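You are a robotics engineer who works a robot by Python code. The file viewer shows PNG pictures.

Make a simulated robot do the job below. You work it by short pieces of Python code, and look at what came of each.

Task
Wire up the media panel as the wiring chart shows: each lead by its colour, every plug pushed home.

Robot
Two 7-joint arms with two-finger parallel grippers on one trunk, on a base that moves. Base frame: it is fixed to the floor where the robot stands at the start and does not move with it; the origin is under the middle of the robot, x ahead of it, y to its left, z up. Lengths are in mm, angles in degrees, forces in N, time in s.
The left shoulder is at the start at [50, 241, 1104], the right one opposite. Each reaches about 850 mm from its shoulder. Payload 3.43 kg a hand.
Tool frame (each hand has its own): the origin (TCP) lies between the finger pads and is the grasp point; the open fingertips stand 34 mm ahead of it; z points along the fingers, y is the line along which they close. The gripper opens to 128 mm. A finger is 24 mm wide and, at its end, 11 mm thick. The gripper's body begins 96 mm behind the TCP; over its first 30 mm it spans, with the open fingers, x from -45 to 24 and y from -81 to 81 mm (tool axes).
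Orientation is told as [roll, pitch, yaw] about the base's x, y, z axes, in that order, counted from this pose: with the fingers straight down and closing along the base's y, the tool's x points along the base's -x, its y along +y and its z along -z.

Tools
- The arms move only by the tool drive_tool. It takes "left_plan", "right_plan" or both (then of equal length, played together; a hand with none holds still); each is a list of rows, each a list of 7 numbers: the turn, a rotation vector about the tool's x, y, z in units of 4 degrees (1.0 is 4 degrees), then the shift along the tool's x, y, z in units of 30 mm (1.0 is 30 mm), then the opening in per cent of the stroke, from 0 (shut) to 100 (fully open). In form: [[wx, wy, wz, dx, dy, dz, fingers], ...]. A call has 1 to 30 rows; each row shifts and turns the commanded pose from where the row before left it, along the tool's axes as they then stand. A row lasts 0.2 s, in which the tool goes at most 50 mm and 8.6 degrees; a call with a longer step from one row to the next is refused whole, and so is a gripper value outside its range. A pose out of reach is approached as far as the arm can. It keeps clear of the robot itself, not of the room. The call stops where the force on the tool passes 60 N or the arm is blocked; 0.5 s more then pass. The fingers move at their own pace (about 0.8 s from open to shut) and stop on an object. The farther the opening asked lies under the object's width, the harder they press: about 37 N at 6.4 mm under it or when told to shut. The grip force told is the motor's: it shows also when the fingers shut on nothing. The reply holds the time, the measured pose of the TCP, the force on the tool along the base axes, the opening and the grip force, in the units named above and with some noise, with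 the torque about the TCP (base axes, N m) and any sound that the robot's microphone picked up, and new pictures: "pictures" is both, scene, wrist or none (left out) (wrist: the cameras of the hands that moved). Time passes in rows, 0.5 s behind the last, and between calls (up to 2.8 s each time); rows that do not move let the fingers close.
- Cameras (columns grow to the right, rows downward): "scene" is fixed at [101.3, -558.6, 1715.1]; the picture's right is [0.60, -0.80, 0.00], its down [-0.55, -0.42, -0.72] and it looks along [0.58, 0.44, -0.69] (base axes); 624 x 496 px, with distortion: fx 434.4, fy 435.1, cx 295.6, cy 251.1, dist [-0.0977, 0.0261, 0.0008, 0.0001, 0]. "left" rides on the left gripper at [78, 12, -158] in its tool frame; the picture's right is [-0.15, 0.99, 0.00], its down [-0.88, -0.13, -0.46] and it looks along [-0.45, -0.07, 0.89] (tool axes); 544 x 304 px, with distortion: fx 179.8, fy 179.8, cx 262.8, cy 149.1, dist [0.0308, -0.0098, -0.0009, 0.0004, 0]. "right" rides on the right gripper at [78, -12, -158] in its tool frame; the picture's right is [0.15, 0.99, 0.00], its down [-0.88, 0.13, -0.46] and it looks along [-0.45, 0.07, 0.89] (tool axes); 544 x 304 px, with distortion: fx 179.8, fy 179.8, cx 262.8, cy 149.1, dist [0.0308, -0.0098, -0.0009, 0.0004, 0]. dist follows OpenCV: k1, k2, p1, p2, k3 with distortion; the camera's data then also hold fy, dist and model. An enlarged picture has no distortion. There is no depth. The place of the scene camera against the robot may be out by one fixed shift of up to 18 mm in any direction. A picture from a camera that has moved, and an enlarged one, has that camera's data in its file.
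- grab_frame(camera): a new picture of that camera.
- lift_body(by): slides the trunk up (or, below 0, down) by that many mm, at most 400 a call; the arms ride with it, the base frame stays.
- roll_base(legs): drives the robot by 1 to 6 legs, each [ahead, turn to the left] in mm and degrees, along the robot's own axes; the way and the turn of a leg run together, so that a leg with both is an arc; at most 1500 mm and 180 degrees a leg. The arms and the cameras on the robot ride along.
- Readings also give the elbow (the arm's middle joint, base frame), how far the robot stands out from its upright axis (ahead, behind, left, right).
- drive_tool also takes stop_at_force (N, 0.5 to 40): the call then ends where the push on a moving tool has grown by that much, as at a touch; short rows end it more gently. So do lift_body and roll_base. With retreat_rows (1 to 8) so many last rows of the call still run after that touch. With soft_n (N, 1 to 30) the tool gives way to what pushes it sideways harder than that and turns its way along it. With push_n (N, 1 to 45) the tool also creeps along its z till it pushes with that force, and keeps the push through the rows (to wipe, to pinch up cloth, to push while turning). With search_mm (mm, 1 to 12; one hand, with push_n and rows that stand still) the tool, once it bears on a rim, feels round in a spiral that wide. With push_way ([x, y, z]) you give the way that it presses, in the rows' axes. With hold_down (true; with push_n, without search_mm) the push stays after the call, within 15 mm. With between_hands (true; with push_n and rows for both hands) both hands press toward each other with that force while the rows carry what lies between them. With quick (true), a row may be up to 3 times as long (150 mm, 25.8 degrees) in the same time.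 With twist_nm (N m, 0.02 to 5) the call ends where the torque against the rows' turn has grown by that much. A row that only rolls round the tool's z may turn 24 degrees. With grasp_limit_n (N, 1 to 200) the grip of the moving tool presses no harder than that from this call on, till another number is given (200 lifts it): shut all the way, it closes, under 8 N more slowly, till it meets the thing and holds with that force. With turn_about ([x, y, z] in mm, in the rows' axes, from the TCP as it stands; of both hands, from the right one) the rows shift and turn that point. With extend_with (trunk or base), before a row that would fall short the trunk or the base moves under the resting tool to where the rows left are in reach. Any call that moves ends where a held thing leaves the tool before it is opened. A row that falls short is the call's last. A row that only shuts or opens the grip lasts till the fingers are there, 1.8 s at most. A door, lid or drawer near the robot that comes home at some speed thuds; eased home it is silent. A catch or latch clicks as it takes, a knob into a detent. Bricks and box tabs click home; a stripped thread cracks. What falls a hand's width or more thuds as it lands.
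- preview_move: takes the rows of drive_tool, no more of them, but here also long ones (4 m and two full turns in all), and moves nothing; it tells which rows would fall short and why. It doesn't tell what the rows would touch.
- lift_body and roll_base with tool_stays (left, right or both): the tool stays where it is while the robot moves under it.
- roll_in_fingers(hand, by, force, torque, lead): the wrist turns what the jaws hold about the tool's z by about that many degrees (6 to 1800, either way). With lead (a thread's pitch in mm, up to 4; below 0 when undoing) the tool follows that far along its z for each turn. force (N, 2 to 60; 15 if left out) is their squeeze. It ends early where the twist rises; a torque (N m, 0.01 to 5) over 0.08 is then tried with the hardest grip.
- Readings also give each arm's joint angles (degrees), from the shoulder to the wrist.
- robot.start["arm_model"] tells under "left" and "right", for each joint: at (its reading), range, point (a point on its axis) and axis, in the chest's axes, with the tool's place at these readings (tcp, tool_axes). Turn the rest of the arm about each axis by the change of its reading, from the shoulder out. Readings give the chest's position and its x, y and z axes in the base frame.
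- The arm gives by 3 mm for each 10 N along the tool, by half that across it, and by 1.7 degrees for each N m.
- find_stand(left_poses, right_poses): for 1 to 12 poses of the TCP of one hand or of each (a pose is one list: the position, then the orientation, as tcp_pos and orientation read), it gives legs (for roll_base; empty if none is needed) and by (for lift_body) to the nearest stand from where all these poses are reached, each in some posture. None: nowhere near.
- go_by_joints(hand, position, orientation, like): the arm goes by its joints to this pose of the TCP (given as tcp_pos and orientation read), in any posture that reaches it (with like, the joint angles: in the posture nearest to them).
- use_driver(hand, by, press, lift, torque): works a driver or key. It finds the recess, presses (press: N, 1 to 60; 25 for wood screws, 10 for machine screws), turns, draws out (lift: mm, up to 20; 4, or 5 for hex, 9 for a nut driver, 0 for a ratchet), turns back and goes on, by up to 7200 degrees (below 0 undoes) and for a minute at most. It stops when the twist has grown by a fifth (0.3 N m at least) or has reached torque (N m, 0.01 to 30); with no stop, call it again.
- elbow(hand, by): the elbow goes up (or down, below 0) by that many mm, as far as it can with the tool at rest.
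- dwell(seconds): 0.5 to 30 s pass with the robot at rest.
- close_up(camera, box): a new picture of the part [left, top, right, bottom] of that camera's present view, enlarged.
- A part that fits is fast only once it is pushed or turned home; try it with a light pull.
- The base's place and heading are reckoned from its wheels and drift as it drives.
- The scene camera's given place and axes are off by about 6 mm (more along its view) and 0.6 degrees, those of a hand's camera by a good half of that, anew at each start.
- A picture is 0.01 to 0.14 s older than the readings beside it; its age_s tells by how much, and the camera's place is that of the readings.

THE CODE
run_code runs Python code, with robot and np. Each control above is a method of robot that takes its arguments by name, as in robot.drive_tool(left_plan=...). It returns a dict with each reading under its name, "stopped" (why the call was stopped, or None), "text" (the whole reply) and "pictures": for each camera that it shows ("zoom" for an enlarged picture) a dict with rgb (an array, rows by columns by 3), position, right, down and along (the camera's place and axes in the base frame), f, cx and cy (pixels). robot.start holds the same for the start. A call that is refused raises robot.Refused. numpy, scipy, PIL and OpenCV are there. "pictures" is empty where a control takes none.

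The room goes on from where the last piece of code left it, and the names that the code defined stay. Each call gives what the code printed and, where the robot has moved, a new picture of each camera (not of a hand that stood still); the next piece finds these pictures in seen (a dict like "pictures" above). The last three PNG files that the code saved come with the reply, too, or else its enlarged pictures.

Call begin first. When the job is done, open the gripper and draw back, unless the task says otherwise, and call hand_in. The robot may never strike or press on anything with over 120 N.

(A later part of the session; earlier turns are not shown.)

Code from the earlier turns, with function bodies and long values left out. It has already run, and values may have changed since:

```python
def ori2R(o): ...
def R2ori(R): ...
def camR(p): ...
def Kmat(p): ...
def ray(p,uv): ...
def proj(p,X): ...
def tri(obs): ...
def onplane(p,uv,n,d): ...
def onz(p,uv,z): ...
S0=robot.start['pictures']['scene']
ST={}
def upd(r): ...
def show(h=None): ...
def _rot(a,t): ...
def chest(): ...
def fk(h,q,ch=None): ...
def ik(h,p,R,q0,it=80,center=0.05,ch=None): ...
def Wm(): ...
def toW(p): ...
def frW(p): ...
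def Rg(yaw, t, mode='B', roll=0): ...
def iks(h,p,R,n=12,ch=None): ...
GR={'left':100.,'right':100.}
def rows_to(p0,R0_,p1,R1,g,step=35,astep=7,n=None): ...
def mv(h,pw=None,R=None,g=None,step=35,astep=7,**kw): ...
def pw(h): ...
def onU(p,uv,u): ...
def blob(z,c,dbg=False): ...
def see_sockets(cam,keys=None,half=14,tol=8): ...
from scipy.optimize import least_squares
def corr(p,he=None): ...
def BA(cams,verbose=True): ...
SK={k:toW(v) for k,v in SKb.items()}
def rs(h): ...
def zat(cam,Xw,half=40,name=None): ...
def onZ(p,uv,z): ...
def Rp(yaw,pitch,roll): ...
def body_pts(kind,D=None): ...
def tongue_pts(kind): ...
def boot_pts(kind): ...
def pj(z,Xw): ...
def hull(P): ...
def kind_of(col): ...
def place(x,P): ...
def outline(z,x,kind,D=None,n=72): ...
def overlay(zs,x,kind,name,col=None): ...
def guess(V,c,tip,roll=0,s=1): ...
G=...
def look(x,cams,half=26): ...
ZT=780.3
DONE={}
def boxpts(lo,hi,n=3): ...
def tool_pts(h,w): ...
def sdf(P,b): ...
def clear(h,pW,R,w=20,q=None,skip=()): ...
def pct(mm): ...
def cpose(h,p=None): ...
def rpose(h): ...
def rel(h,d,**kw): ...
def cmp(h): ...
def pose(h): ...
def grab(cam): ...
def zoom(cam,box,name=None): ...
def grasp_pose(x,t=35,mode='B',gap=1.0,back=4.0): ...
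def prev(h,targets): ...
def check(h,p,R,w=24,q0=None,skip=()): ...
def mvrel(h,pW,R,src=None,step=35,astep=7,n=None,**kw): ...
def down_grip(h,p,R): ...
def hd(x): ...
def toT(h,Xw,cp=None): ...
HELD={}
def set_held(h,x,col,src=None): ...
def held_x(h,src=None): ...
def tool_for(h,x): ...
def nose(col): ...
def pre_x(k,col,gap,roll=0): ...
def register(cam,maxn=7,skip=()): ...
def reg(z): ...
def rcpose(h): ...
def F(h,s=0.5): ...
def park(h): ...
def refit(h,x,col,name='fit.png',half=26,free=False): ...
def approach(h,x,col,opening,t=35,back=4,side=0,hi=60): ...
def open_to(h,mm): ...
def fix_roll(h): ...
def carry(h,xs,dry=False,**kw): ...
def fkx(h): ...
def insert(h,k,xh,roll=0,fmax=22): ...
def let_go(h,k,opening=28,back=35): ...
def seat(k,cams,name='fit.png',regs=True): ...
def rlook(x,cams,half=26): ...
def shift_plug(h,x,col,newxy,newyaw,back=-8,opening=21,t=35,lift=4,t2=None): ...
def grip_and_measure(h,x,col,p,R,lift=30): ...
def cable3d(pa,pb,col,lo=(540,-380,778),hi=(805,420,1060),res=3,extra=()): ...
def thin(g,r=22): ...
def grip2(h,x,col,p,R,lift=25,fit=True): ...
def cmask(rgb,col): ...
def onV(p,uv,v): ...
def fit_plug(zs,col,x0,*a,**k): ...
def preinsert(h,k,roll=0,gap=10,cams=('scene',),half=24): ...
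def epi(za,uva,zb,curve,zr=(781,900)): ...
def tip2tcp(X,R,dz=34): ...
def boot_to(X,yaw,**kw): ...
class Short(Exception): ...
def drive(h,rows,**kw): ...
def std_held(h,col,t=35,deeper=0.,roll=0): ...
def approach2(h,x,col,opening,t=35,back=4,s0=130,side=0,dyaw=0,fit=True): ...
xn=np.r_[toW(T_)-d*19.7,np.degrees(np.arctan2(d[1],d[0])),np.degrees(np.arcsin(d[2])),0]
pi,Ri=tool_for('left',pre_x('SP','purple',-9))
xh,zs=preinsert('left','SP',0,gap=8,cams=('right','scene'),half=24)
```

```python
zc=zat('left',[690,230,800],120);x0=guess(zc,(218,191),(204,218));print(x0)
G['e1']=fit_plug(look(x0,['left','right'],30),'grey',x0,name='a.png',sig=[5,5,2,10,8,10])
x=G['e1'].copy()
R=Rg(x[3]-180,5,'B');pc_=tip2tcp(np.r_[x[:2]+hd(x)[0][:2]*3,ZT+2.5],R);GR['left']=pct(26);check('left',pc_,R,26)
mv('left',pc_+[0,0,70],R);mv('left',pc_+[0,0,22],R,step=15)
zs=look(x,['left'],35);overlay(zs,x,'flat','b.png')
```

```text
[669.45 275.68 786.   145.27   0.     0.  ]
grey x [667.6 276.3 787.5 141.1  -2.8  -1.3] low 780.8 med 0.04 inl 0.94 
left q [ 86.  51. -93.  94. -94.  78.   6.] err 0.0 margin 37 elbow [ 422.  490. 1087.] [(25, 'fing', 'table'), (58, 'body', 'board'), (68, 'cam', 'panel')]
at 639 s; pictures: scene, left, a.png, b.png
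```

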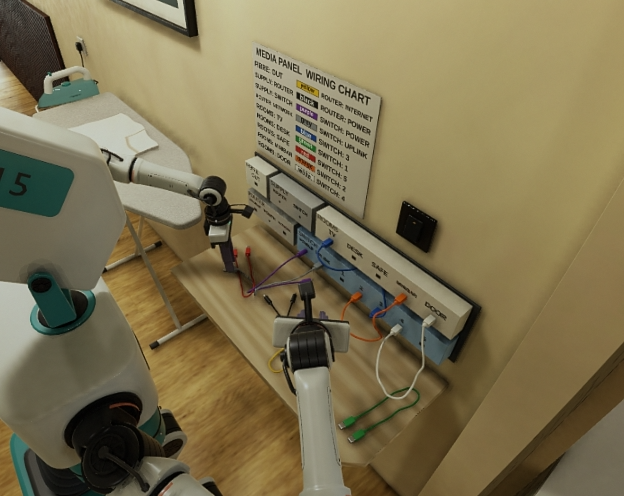

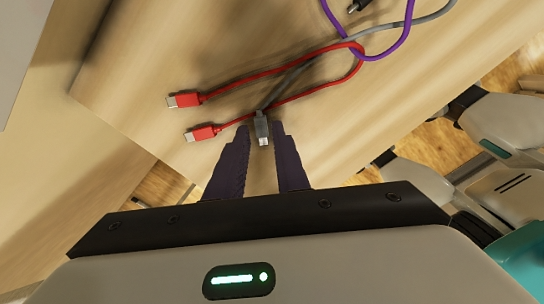

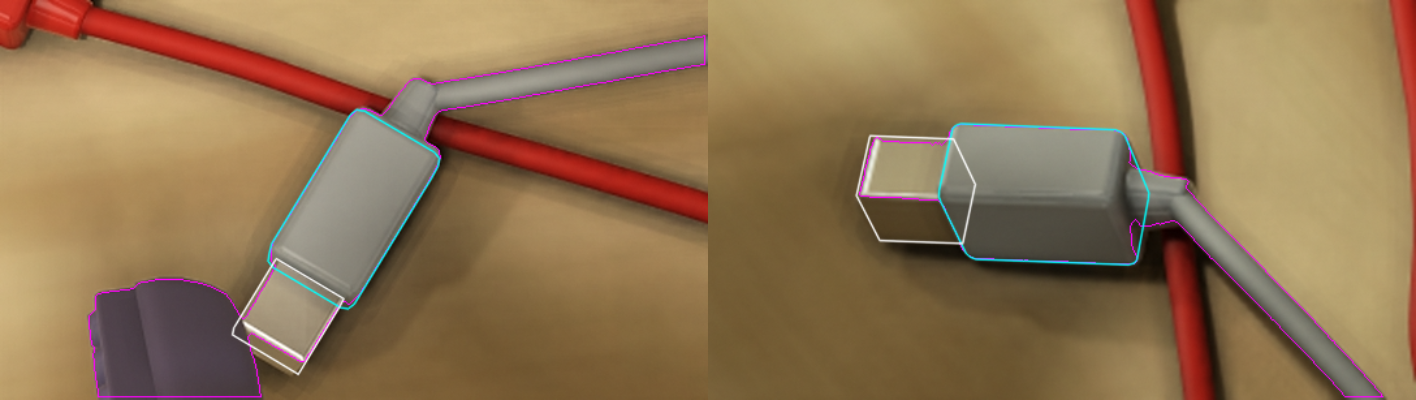

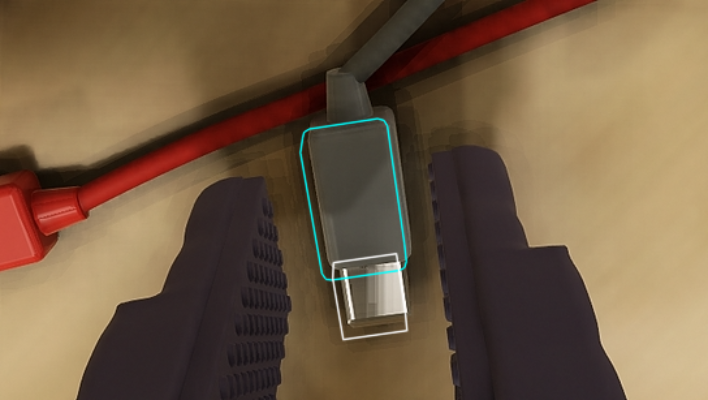

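```python
def turn_plug(h,x,col,pc_,R,newxy,newyaw,lift=6,opening=26):
    mv(h,pc_+[0,0,1],R,step=4,stop_at_force=3)
    if ST['stopped']: print('touch',pw(h)-pc_)
    open_to(h,0);print('w',ST[h+'_gripper_width'],ST[h+'_grip_force'])
    set_held(h,x,col);rel(h,[0,0,lift]);xn=x.copy();xn[:2]=newxy;xn[3]=newyaw
    pn,Rn=tool_for(h,xn);mv(h,pn+[0,0,lift],Rn,step=8,astep=4);rel(h,[0,0,-lift-1],step=2,stop_at_force=3)
    open_to(h,opening);rel(h,[0,0,35],step=10);return xn
xn=turn_plug('left',x,'grey',pc_+hd(x)[0]*3+[1,0,0],R,[632,280],80)
zs=look(xn,['left','right'],45);overlay(zs,xn,'flat','b.png')
```

```text
w 14.0 36.7
at 650 s; pictures: scene, left, b.png
```

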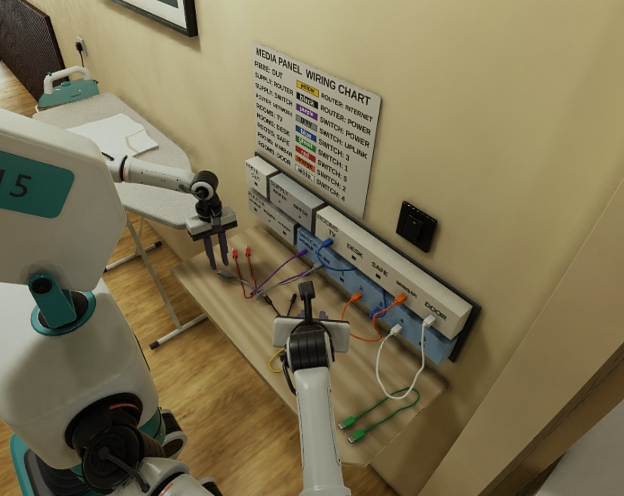

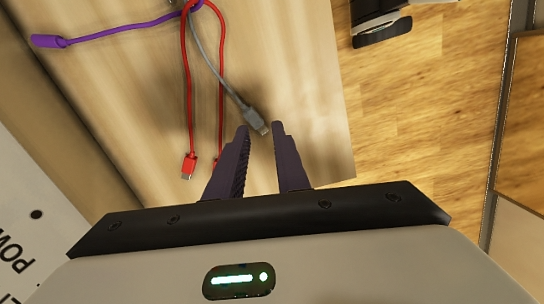

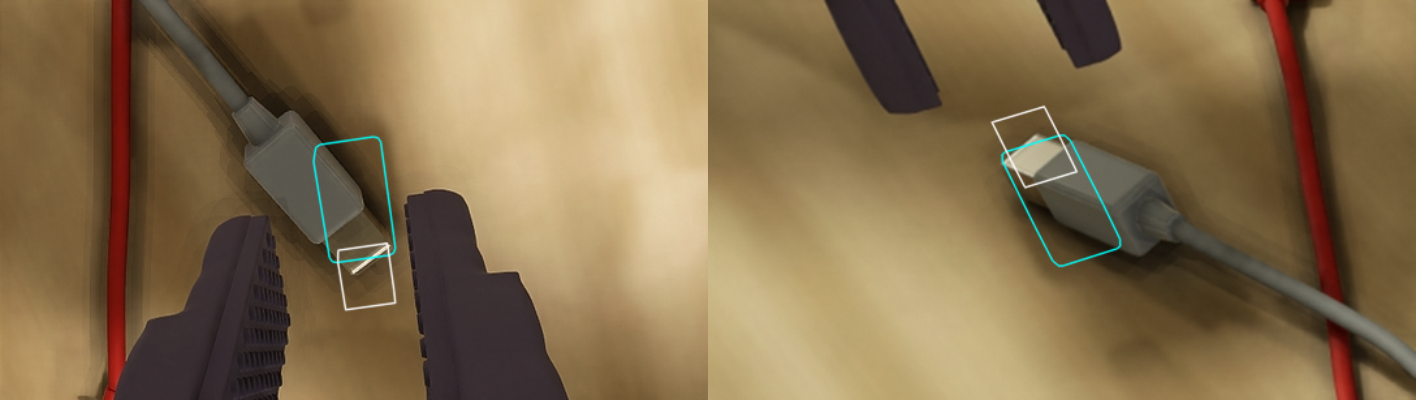

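```python
s=400/307;x0=guess(zs[0],np.array((305,175))/s,np.array((370,257))/s);print(x0)
x=fit_plug(zs,'grey',x0,name='a.png',sig=[5,5,2,10,8,10]);G['e1']=x.copy()
rel('left',[0,0,90]);mv('left',[600,270,960],Rg(0,15,'B'));mv('left',[620,250,960],Rg(85,25,'B'))
x[5]=0
x,p,R=approach2('left',x,'grey',22,s0=100,dyaw=min(0,103-x[3]))
```

```text
[641.12 271.5  786.   109.37   0.     0.  ]
grey x [640.4 273.2 788.8 109.  -10.5  -4. ] low 780.5 med 0.11 inl 0.86 
left q [  96.   18. -118.   77.  -89.   99.  161.] err 0.0 margin 11 elbow [ 506.  340. 1128.] [(21, 'fing', 'table'), (35, 'body', 'pl_SP'), (53, 'wrist', 'panel')]
grey x [639.2 273.4 788.8 111.4 -10.5  -1.5] low 780.7 med 0.2 inl 0.98 
grey x [639.1 272.6 788.8 110.5 -10.5   5.1] low 780.3 med 0.27 inl 0.87 
to go [ 1.8 -2.9 28. ] w 21.9 [102.8, 12.0, -127.1, 72.0, -77.8, 95.8, 159.6] [-0.15  0.68  0.  ]
at 660 s; pictures: scene, left, a.png, fit.png
```

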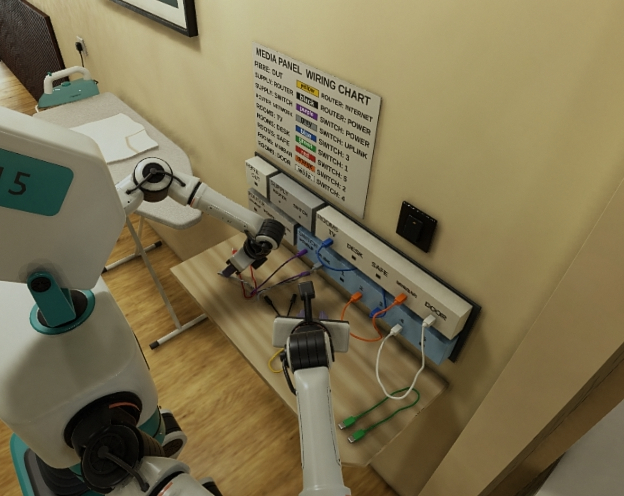

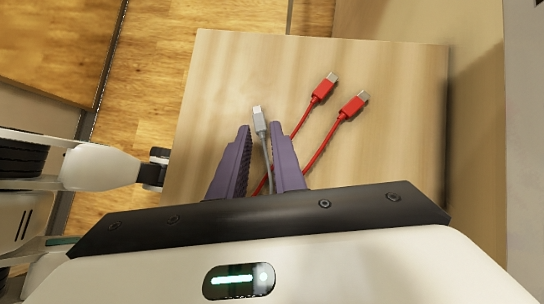

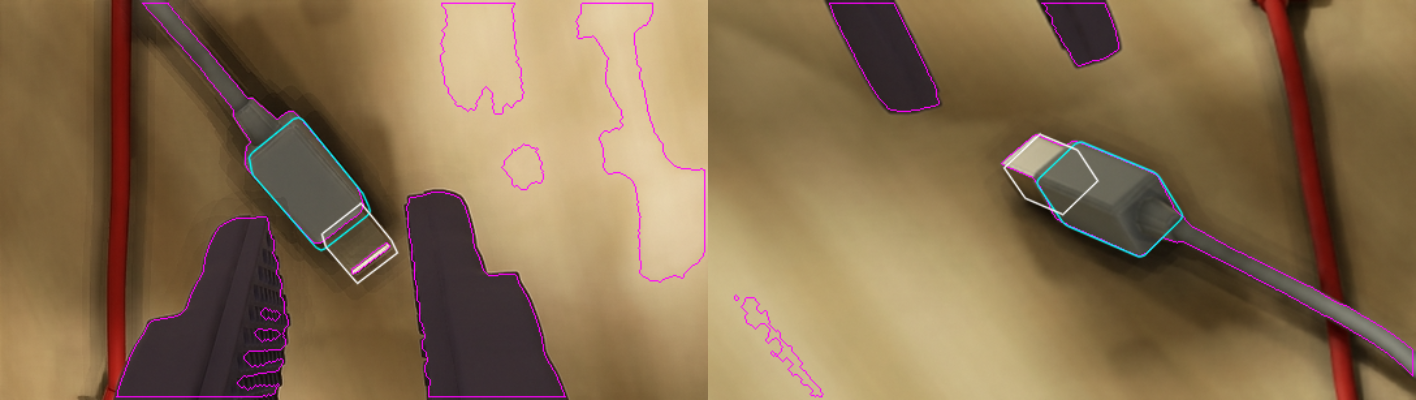

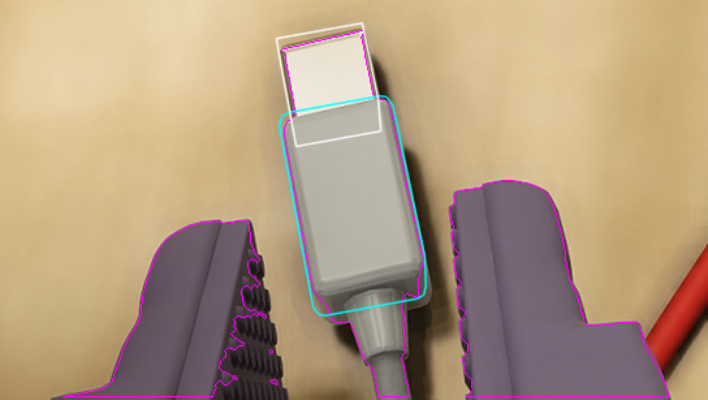

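```python
xx=grip2('left',x,'grey',p,R,20,fit=False)
if xx is not None:
    carry('left',[[660,250,860,60,0,0],[710,215,895,10,0,0],[745,202,905,0,0,0]],step=10,astep=5)
    xh,zs=preinsert('left','NET',0,gap=12,cams=('right','scene'),half=24)
    zat('right',[700,190,850],130,'a.png')
```

```text
STOP stopped in row 8 (left hand): the force on the tool changed by as much as was asked; the commanded pose now lies on the row's line, as far along as the tool got
touch at [ 0.57 -0.12 -1.15] [0.4, 0.6, 0.4]
grip 13.9 37.2 [0.7, 0.5, 0.2]
in hand [ 2.95  0.07 34.92] axis [0.7  0.   0.71]
left q [ 107.   19. -121.  104. -106.   99.  144.] err 0.0 margin 16 elbow [ 495.  341. 1182.] [(87, 'fing', 'table'), (99, 'body', 'pl_SP'), (118, 'body', 'panel')]
left q [  98.   46. -103.  123. -135.   83.   96.] err 0.0 margin 21 elbow [ 440.  467. 1130.] [(102, 'fing', 'pl_SP'), (106, 'fing', 'panel'), (122, 'fing', 'table')]
left q [  93.   48.  -96.  117. -134.   74.   79.] err 0.0 margin 27 elbow [ 433.  478. 1113.] [(76, 'fing', 'panel'), (76, 'fing', 'pl_SP'), (114, 'fing', 'wall')]
every row is in reach
left [745.2 202.8 906.8   0.4   0.2  -0.1] [-0.01 -0.41  0.4 ] 13.9 [118.1, 41.3, -125.5, 117.3, -128.7, 59.6, 93.8]
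left q [  94.   46.  -97.  111. -133.   71.   77.] err 0.0 margin 31 elbow [ 442.  469. 1117.] [(48, 'fing', 'panel'), (66, 'fing', 'pl_SP'), (86, 'fing', 'wall')]
reg left ['SR', 'OUT', 'NET', 'RP', 'INT', 'S1'] [-0.53  0.22  0.03 -0.1  -0.02  0.1 ] res 0.08
held rel [-12.7  -0.3  -1.2  -0.1  -0.4  -0.1] F [ 0.02  0.19 -0.23]
reg right ['SAFE', 'DESK', 'S5', 'S1'] [ 0.56  0.26 -0.46 -0.03 -0.    0.03] res 0.05
at 678 s; pictures: scene, left, held.png, fit.png, a.png
```

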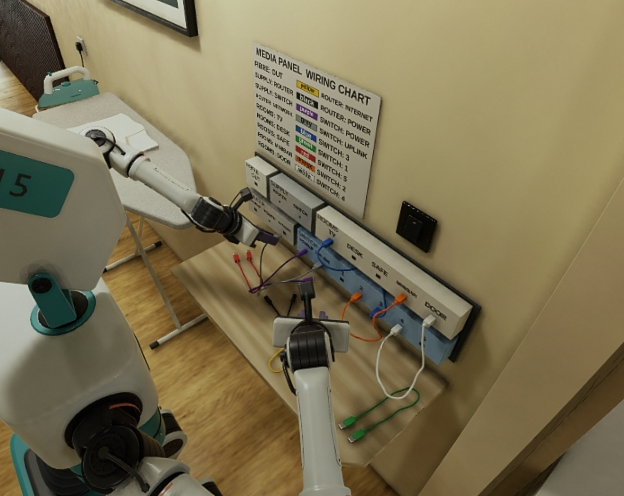

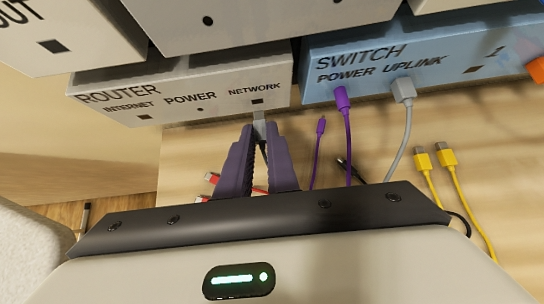

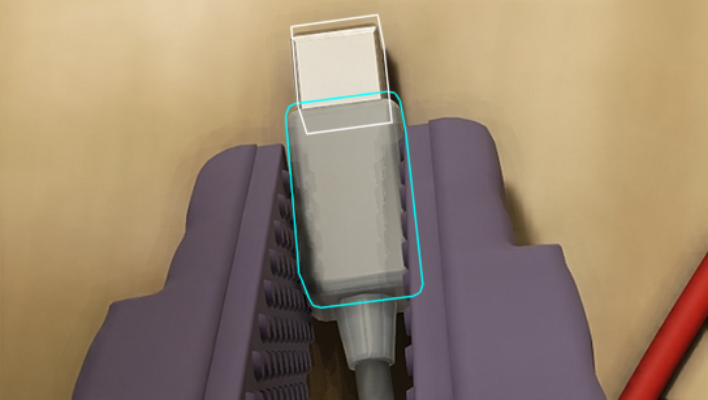

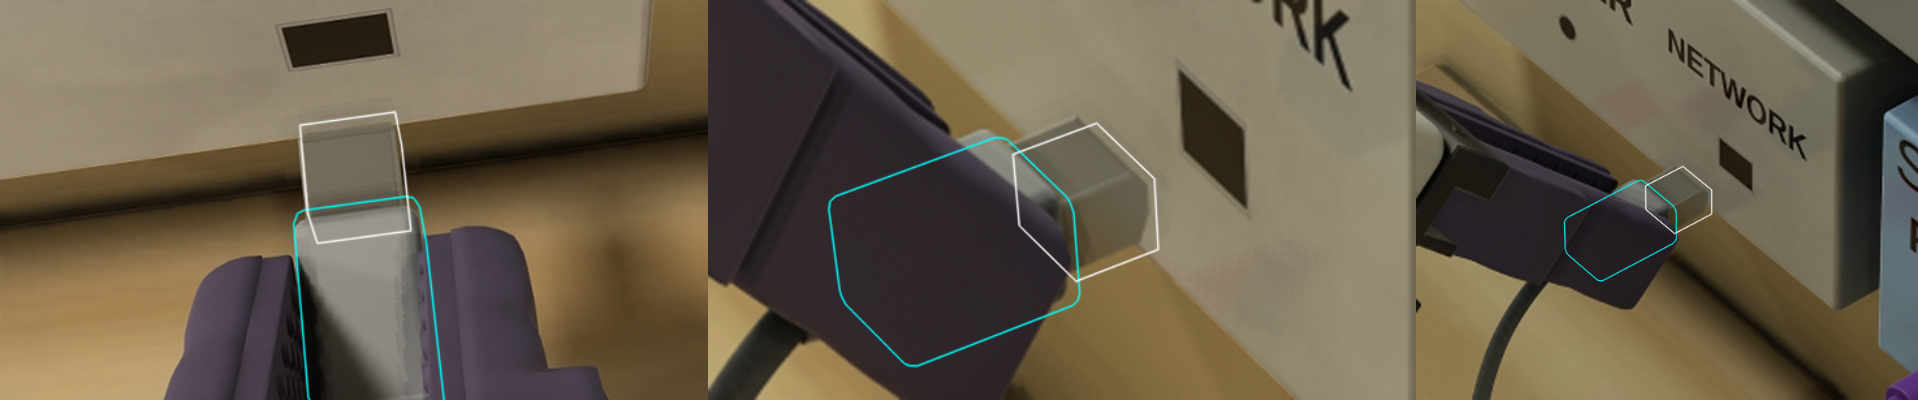

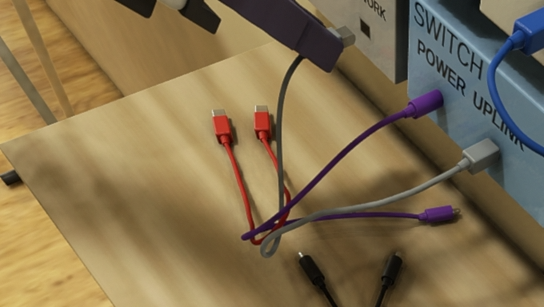

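```python
def refine_pts(zs,x0,obs,sig=(3,1,3,2,5,1)):
    # obs: (view, model point, pixel in the 400-high overlay strip)
    offs=np.cumsum([0]+[int(z['rgb'].shape[1]*400/z['rgb'].shape[0]) for z in zs])
    def res(x):
        r=[]
        for i,P,uv in obs:
            z=zs[i];s=400/z['rgb'].shape[0];q=pj(z,place(x,np.array([P],float)))[0]
            r+=list((q-(np.array(uv)-[offs[i],0])/s)*np.linalg.norm(frW(x[:3])-z['position'])/z['f']/.25)
        return np.r_[r,(x-x0)/np.array(sig)]
    s=least_squares(res,x0,loss='soft_l1');print('moved',(s.x-x0).round(1),'res',(res(s.x)[:-6]*.25).round(1));return s.x
FL,FR,RL,RR=(23.2,5.8,4),(23.2,-5.8,4),(12.6,5.8,4),(12.6,-5.8,4)
xn=refine_pts(zs,xh,[(0,FL,(303,133)),(0,FR,(393,122)),(1,FL,(1079,118)),(1,FR,(1135,167)),(1,RR,(1067,195)),(1,(23.2,-5.8,-4),(1137,245)),(1,(12.6,-5.8,-4),(1074,270))])
set_held('left',xn,'grey',rcpose('left'));fix_roll('left')
xh,zs=preinsert('left','NET',0,gap=8,cams=('right',),half=24)
```

```text
moved [-1.  -0.6  2.3  1.5 -2.4 -0.6] res [-0.4  0.4  0.2 -0.1  0.  -0.1  0.6  0.6 -0.2  0.2  0.6 -0.3 -0.7 -0.2]
left q [  92.   47.  -96.  112. -137.   69.   77.] err 0.0 margin 27 elbow [ 440.  475. 1107.] [(43, 'fing', 'panel'), (65, 'fing', 'pl_SP'), (82, 'fing', 'wall')]
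reg left ['SR', 'OUT', 'NET', 'RP', 'INT', 'S1'] [ 0.49 -0.8  -0.32 -0.06  0.09  0.04] res 0.04
held rel [-9.5 -1.4  0.3 -0.2  0.3  0.2] F [-0.2  -0.1  -0.42]
reg right ['SAFE', 'DESK', 'S5', 'S1'] [ 0.62  0.3  -0.4  -0.04  0.01  0.02] res 0.05
at 679 s; pictures: scene, left, fit.png
```

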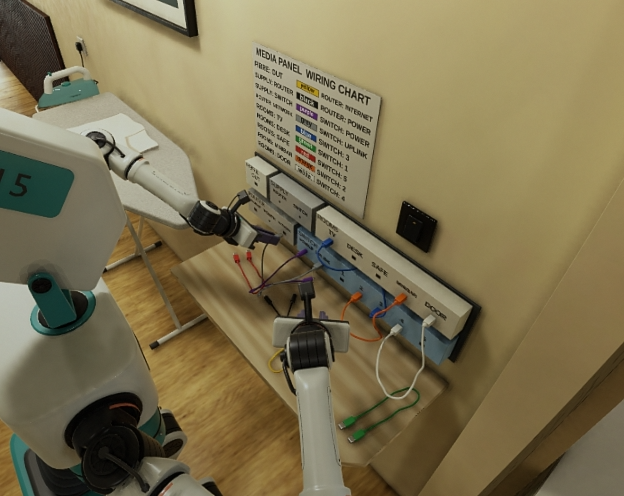

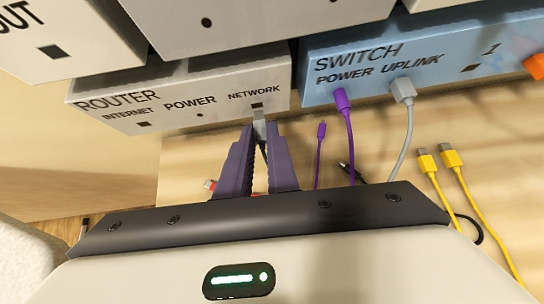

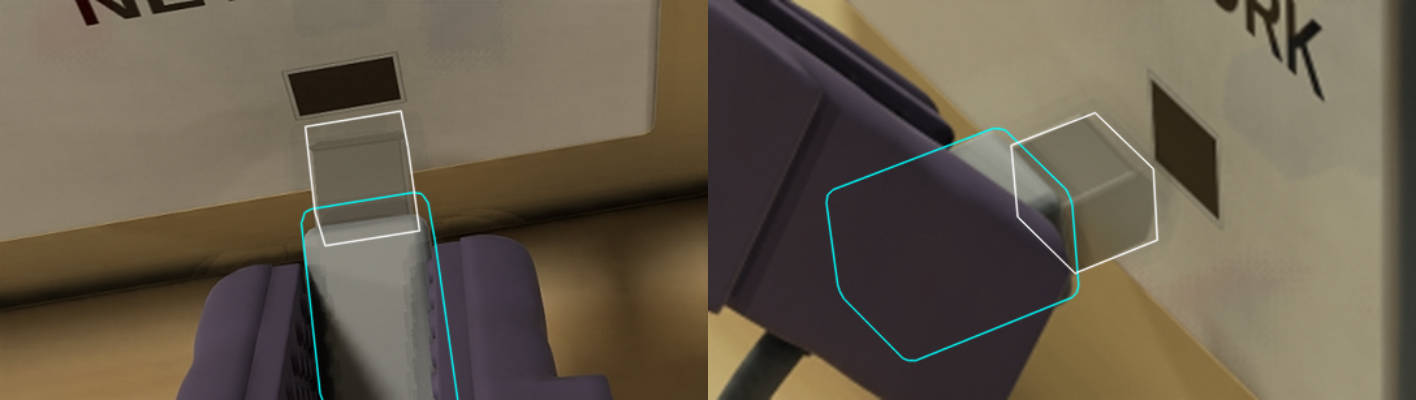

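```python
_reg=reg
def reg(z):
    q=_reg(z)
    if q is z and z['cam']!='scene': print('   (not registered:',z['cam'],')')
    return q
def lineup(h,k,gap,cams,half=24):
    col=HELD[h]['col'];f=F(h)
    for c in (h,*cams):
        if c!='scene': register(c)
    xh=held_x(h,rcpose(h));print('held rel',(xh-pre_x(k,col,0,0)).round(1),'F',f)
    zs=[reg(zat(c,SK[k]-[gap+10,0,0],half)) for c in(h,*cams)]
    overlay(zs,xh,kind_of(col),'fit.png');return xh,zs
def preinsert(h,k,roll=0,gap=10,cams=('scene',),half=24):
    col=HELD[h]['col']
    p,R=tool_for(h,pre_x(k,col,gap,roll));check(h,p,R,14)
    mv(h,p,R,step=5,astep=3,stop_at_force=5)
    if not ST['stopped']: mv(h,p,R,stop_at_force=5)
    return lineup(h,k,gap,cams,half)
xh,zs=lineup('left','NET',8,('right','scene'),20)
```

```text
reg left ['SR', 'OUT', 'NET', 'RP', 'INT', 'S1'] [ 1.53  0.2   0.14  0.07 -0.03 -0.01] res 0.03
reg right ['SAFE', 'DESK', 'S5', 'S1'] [ 0.63  0.31 -0.39 -0.04  0.01  0.02] res 0.05
held rel [-9.2 -0.9  0.1 -0.3  0.3  0.2] F [ 0.   -0.53 -0.21]
at 680 s; pictures: scene, fit.png
```

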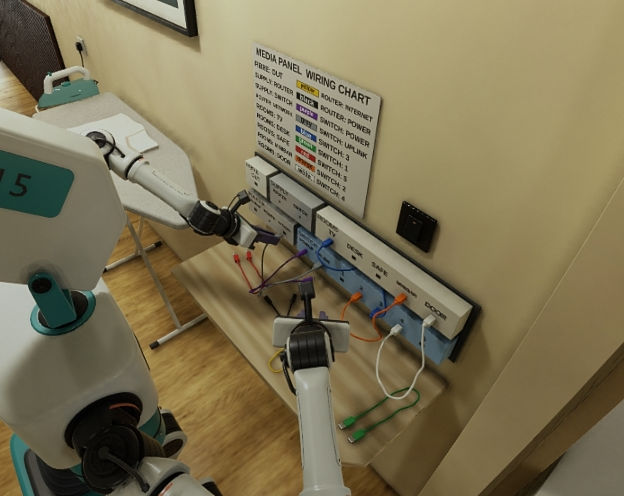

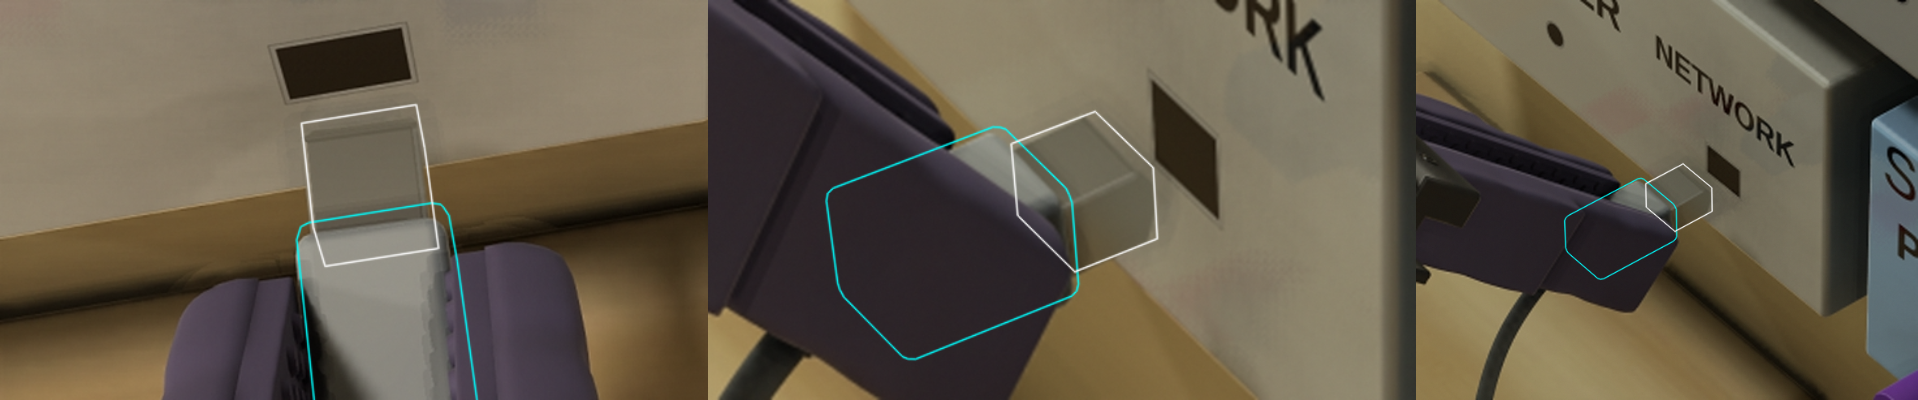

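```python
SFL,SFR=(12.4,6.3,5.6),(12.4,-6.3,5.6)
xn=refine_pts(zs,xh,[(0,FL,(306,140)),(0,FR,(413,123)),(0,SFL,(308,231)),(0,SFR,(437,216)),(1,FL,(1080,121)),(1,FR,(1133,172)),(1,RR,(1064,204)),(1,(12.6,-5.8,-4),(1073,270)),(1,SFL,(992,133))])
set_held('left',xn,'grey',rcpose('left'));fix_roll('left');overlay(zs,xn,'flat','fit.png');print(xn-pre_x('NET','grey',0))
ok=insert('left','NET',xn,0,fmax=20)
zat('left',SK['NET']-[8,0,0],22,'a.png');
```

```text
moved [-0.8 -0.1 -0.7  0.1  2.1 -0.8] res [-0.2  0.2  0.6 -0.   0.   0.  -0.1 -0.6 -0.2 -0.6  0.5 -0.1 -0.2  0.1 -0.3  0.8  1.1  0. ]
[-10.01  -1.05  -0.62  -0.22   2.39  -0.56]
[(-1.6, 0.1, -0.4, 0.4), (-0.2, 0.1, -0.3, 0.0), (1.1, 0.7, -0.9, -0.6), (1.9, 1.9, -1.4, -2.2), (2.9, 3.4, -0.9, -1.1), (5.7, 3.3, -0.6, -1.2), (5.1, 6.1, -0.9, -0.4), (5.8, 8.2, -0.3, 0.1), (6.7, 10.4, -0.3, 0.7), (9.2, 10.9, 0.2, -1.0), (10.0, 10.7, -0.4, 0.4), (10.4, 15.7, 0.1, 1.2), (11.0, 18.4, 0.3, 1.9), (10.4, 21.5, 0.4, 0.8)]
NOT home [10.44 -1.73 -0.44] 13.8
at 697 s; pictures: scene, left, fit.png, a.png
```

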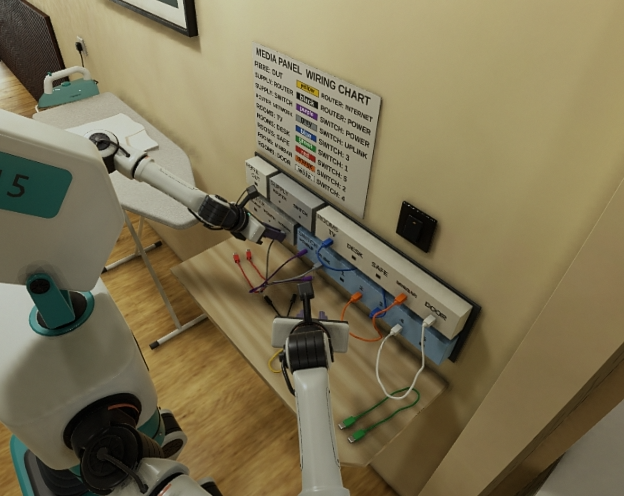

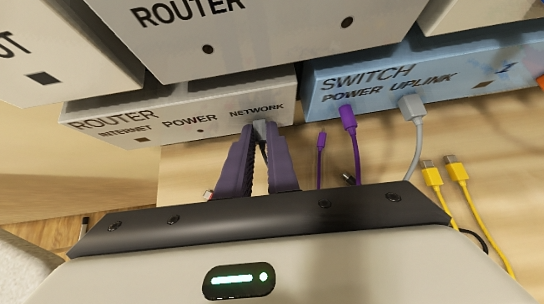

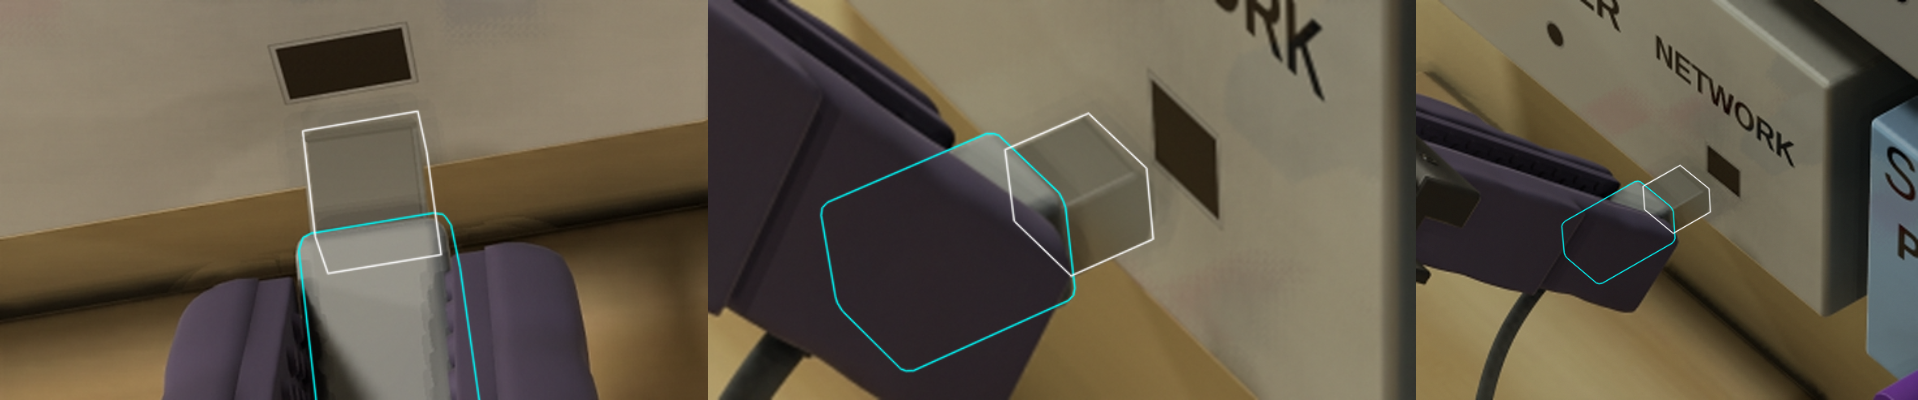

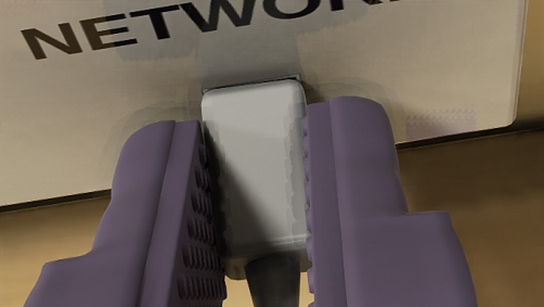

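```python
let_go('left','NET',back=22)
x=seat('NET',['left','right','scene'])
```

```text
eased to [-4.98 -1.19 -0.85]
reg left ['SR', 'SS', 'OUT', 'RP', 'INT', 'S1'] [ 0.38 -0.29  0.75  0.02 -0.03 -0.03] res 0.03
reg right ['SAFE', 'DESK', 'S5', 'S1'] [-0.34  0.22 -0.35 -0.02 -0.02 -0.01] res 0.05
grey x [798.4 201.7 907.9   0.4 -21.7   1. ] low 898.0 med 0.61 inl 0.45 
NET grey gap -1.47 side [0.1 2.5]
at 702 s; pictures: scene, left, fit.png
```

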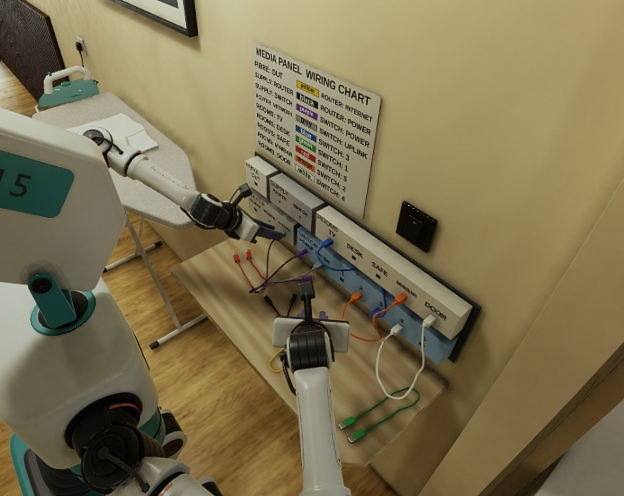

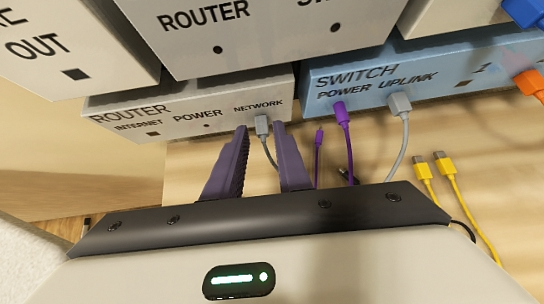

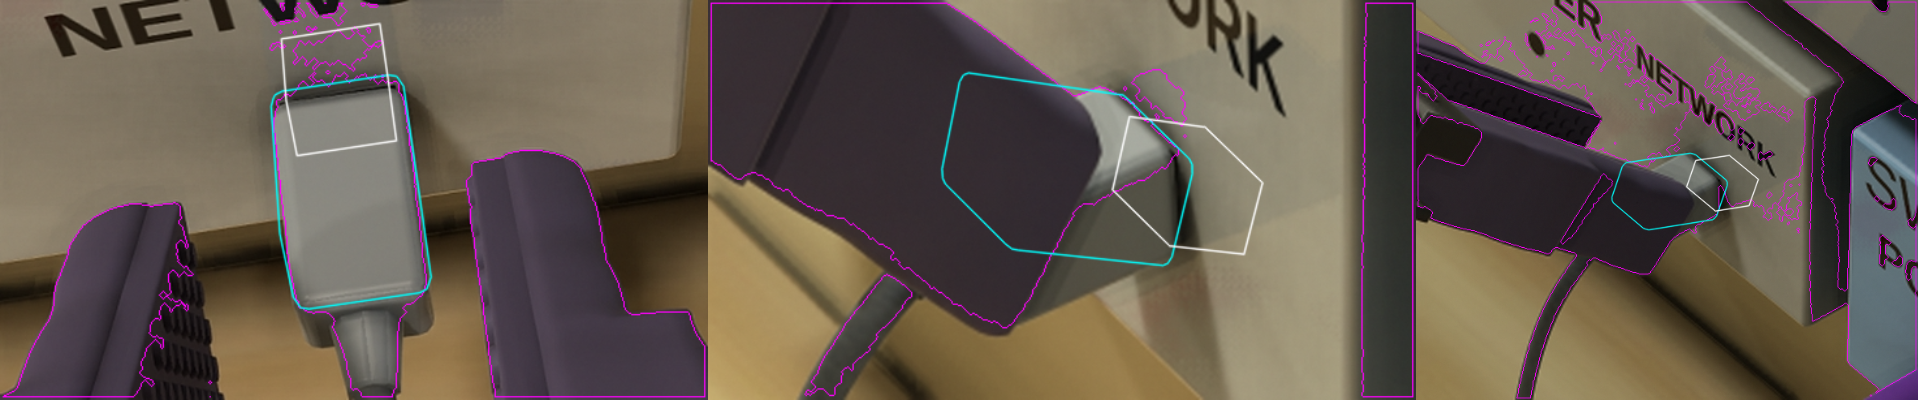

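```python
def seated(k,cams,name,half=17):
    x=np.r_[SK[k]-[12.65,0,0],0,0,0];zs=[reg(zat(c,x[:3],half)) for c in cams];overlay(zs,x,kind_of(DONE[k]),name);return x,zs
zt=toW(pose('left')[1][:,2]);rel('left',-zt*25);F('left');register('left');register('right')
seated('NET',['left','right','scene'],'a.png');seated('UP',['left','right','scene'],'b.png');
```

```text
reg left ['SR', 'SS', 'OUT', 'RP', 'INT', 'S1'] [ 0.02 -0.02 -0.42  0.01 -0.04 -0.04] res 0.03
reg right ['SAFE', 'DESK', 'S5', 'S1'] [-0.25  0.28 -0.28 -0.04 -0.   -0.02] res 0.05
at 703 s; pictures: scene, left, a.png, b.png
```

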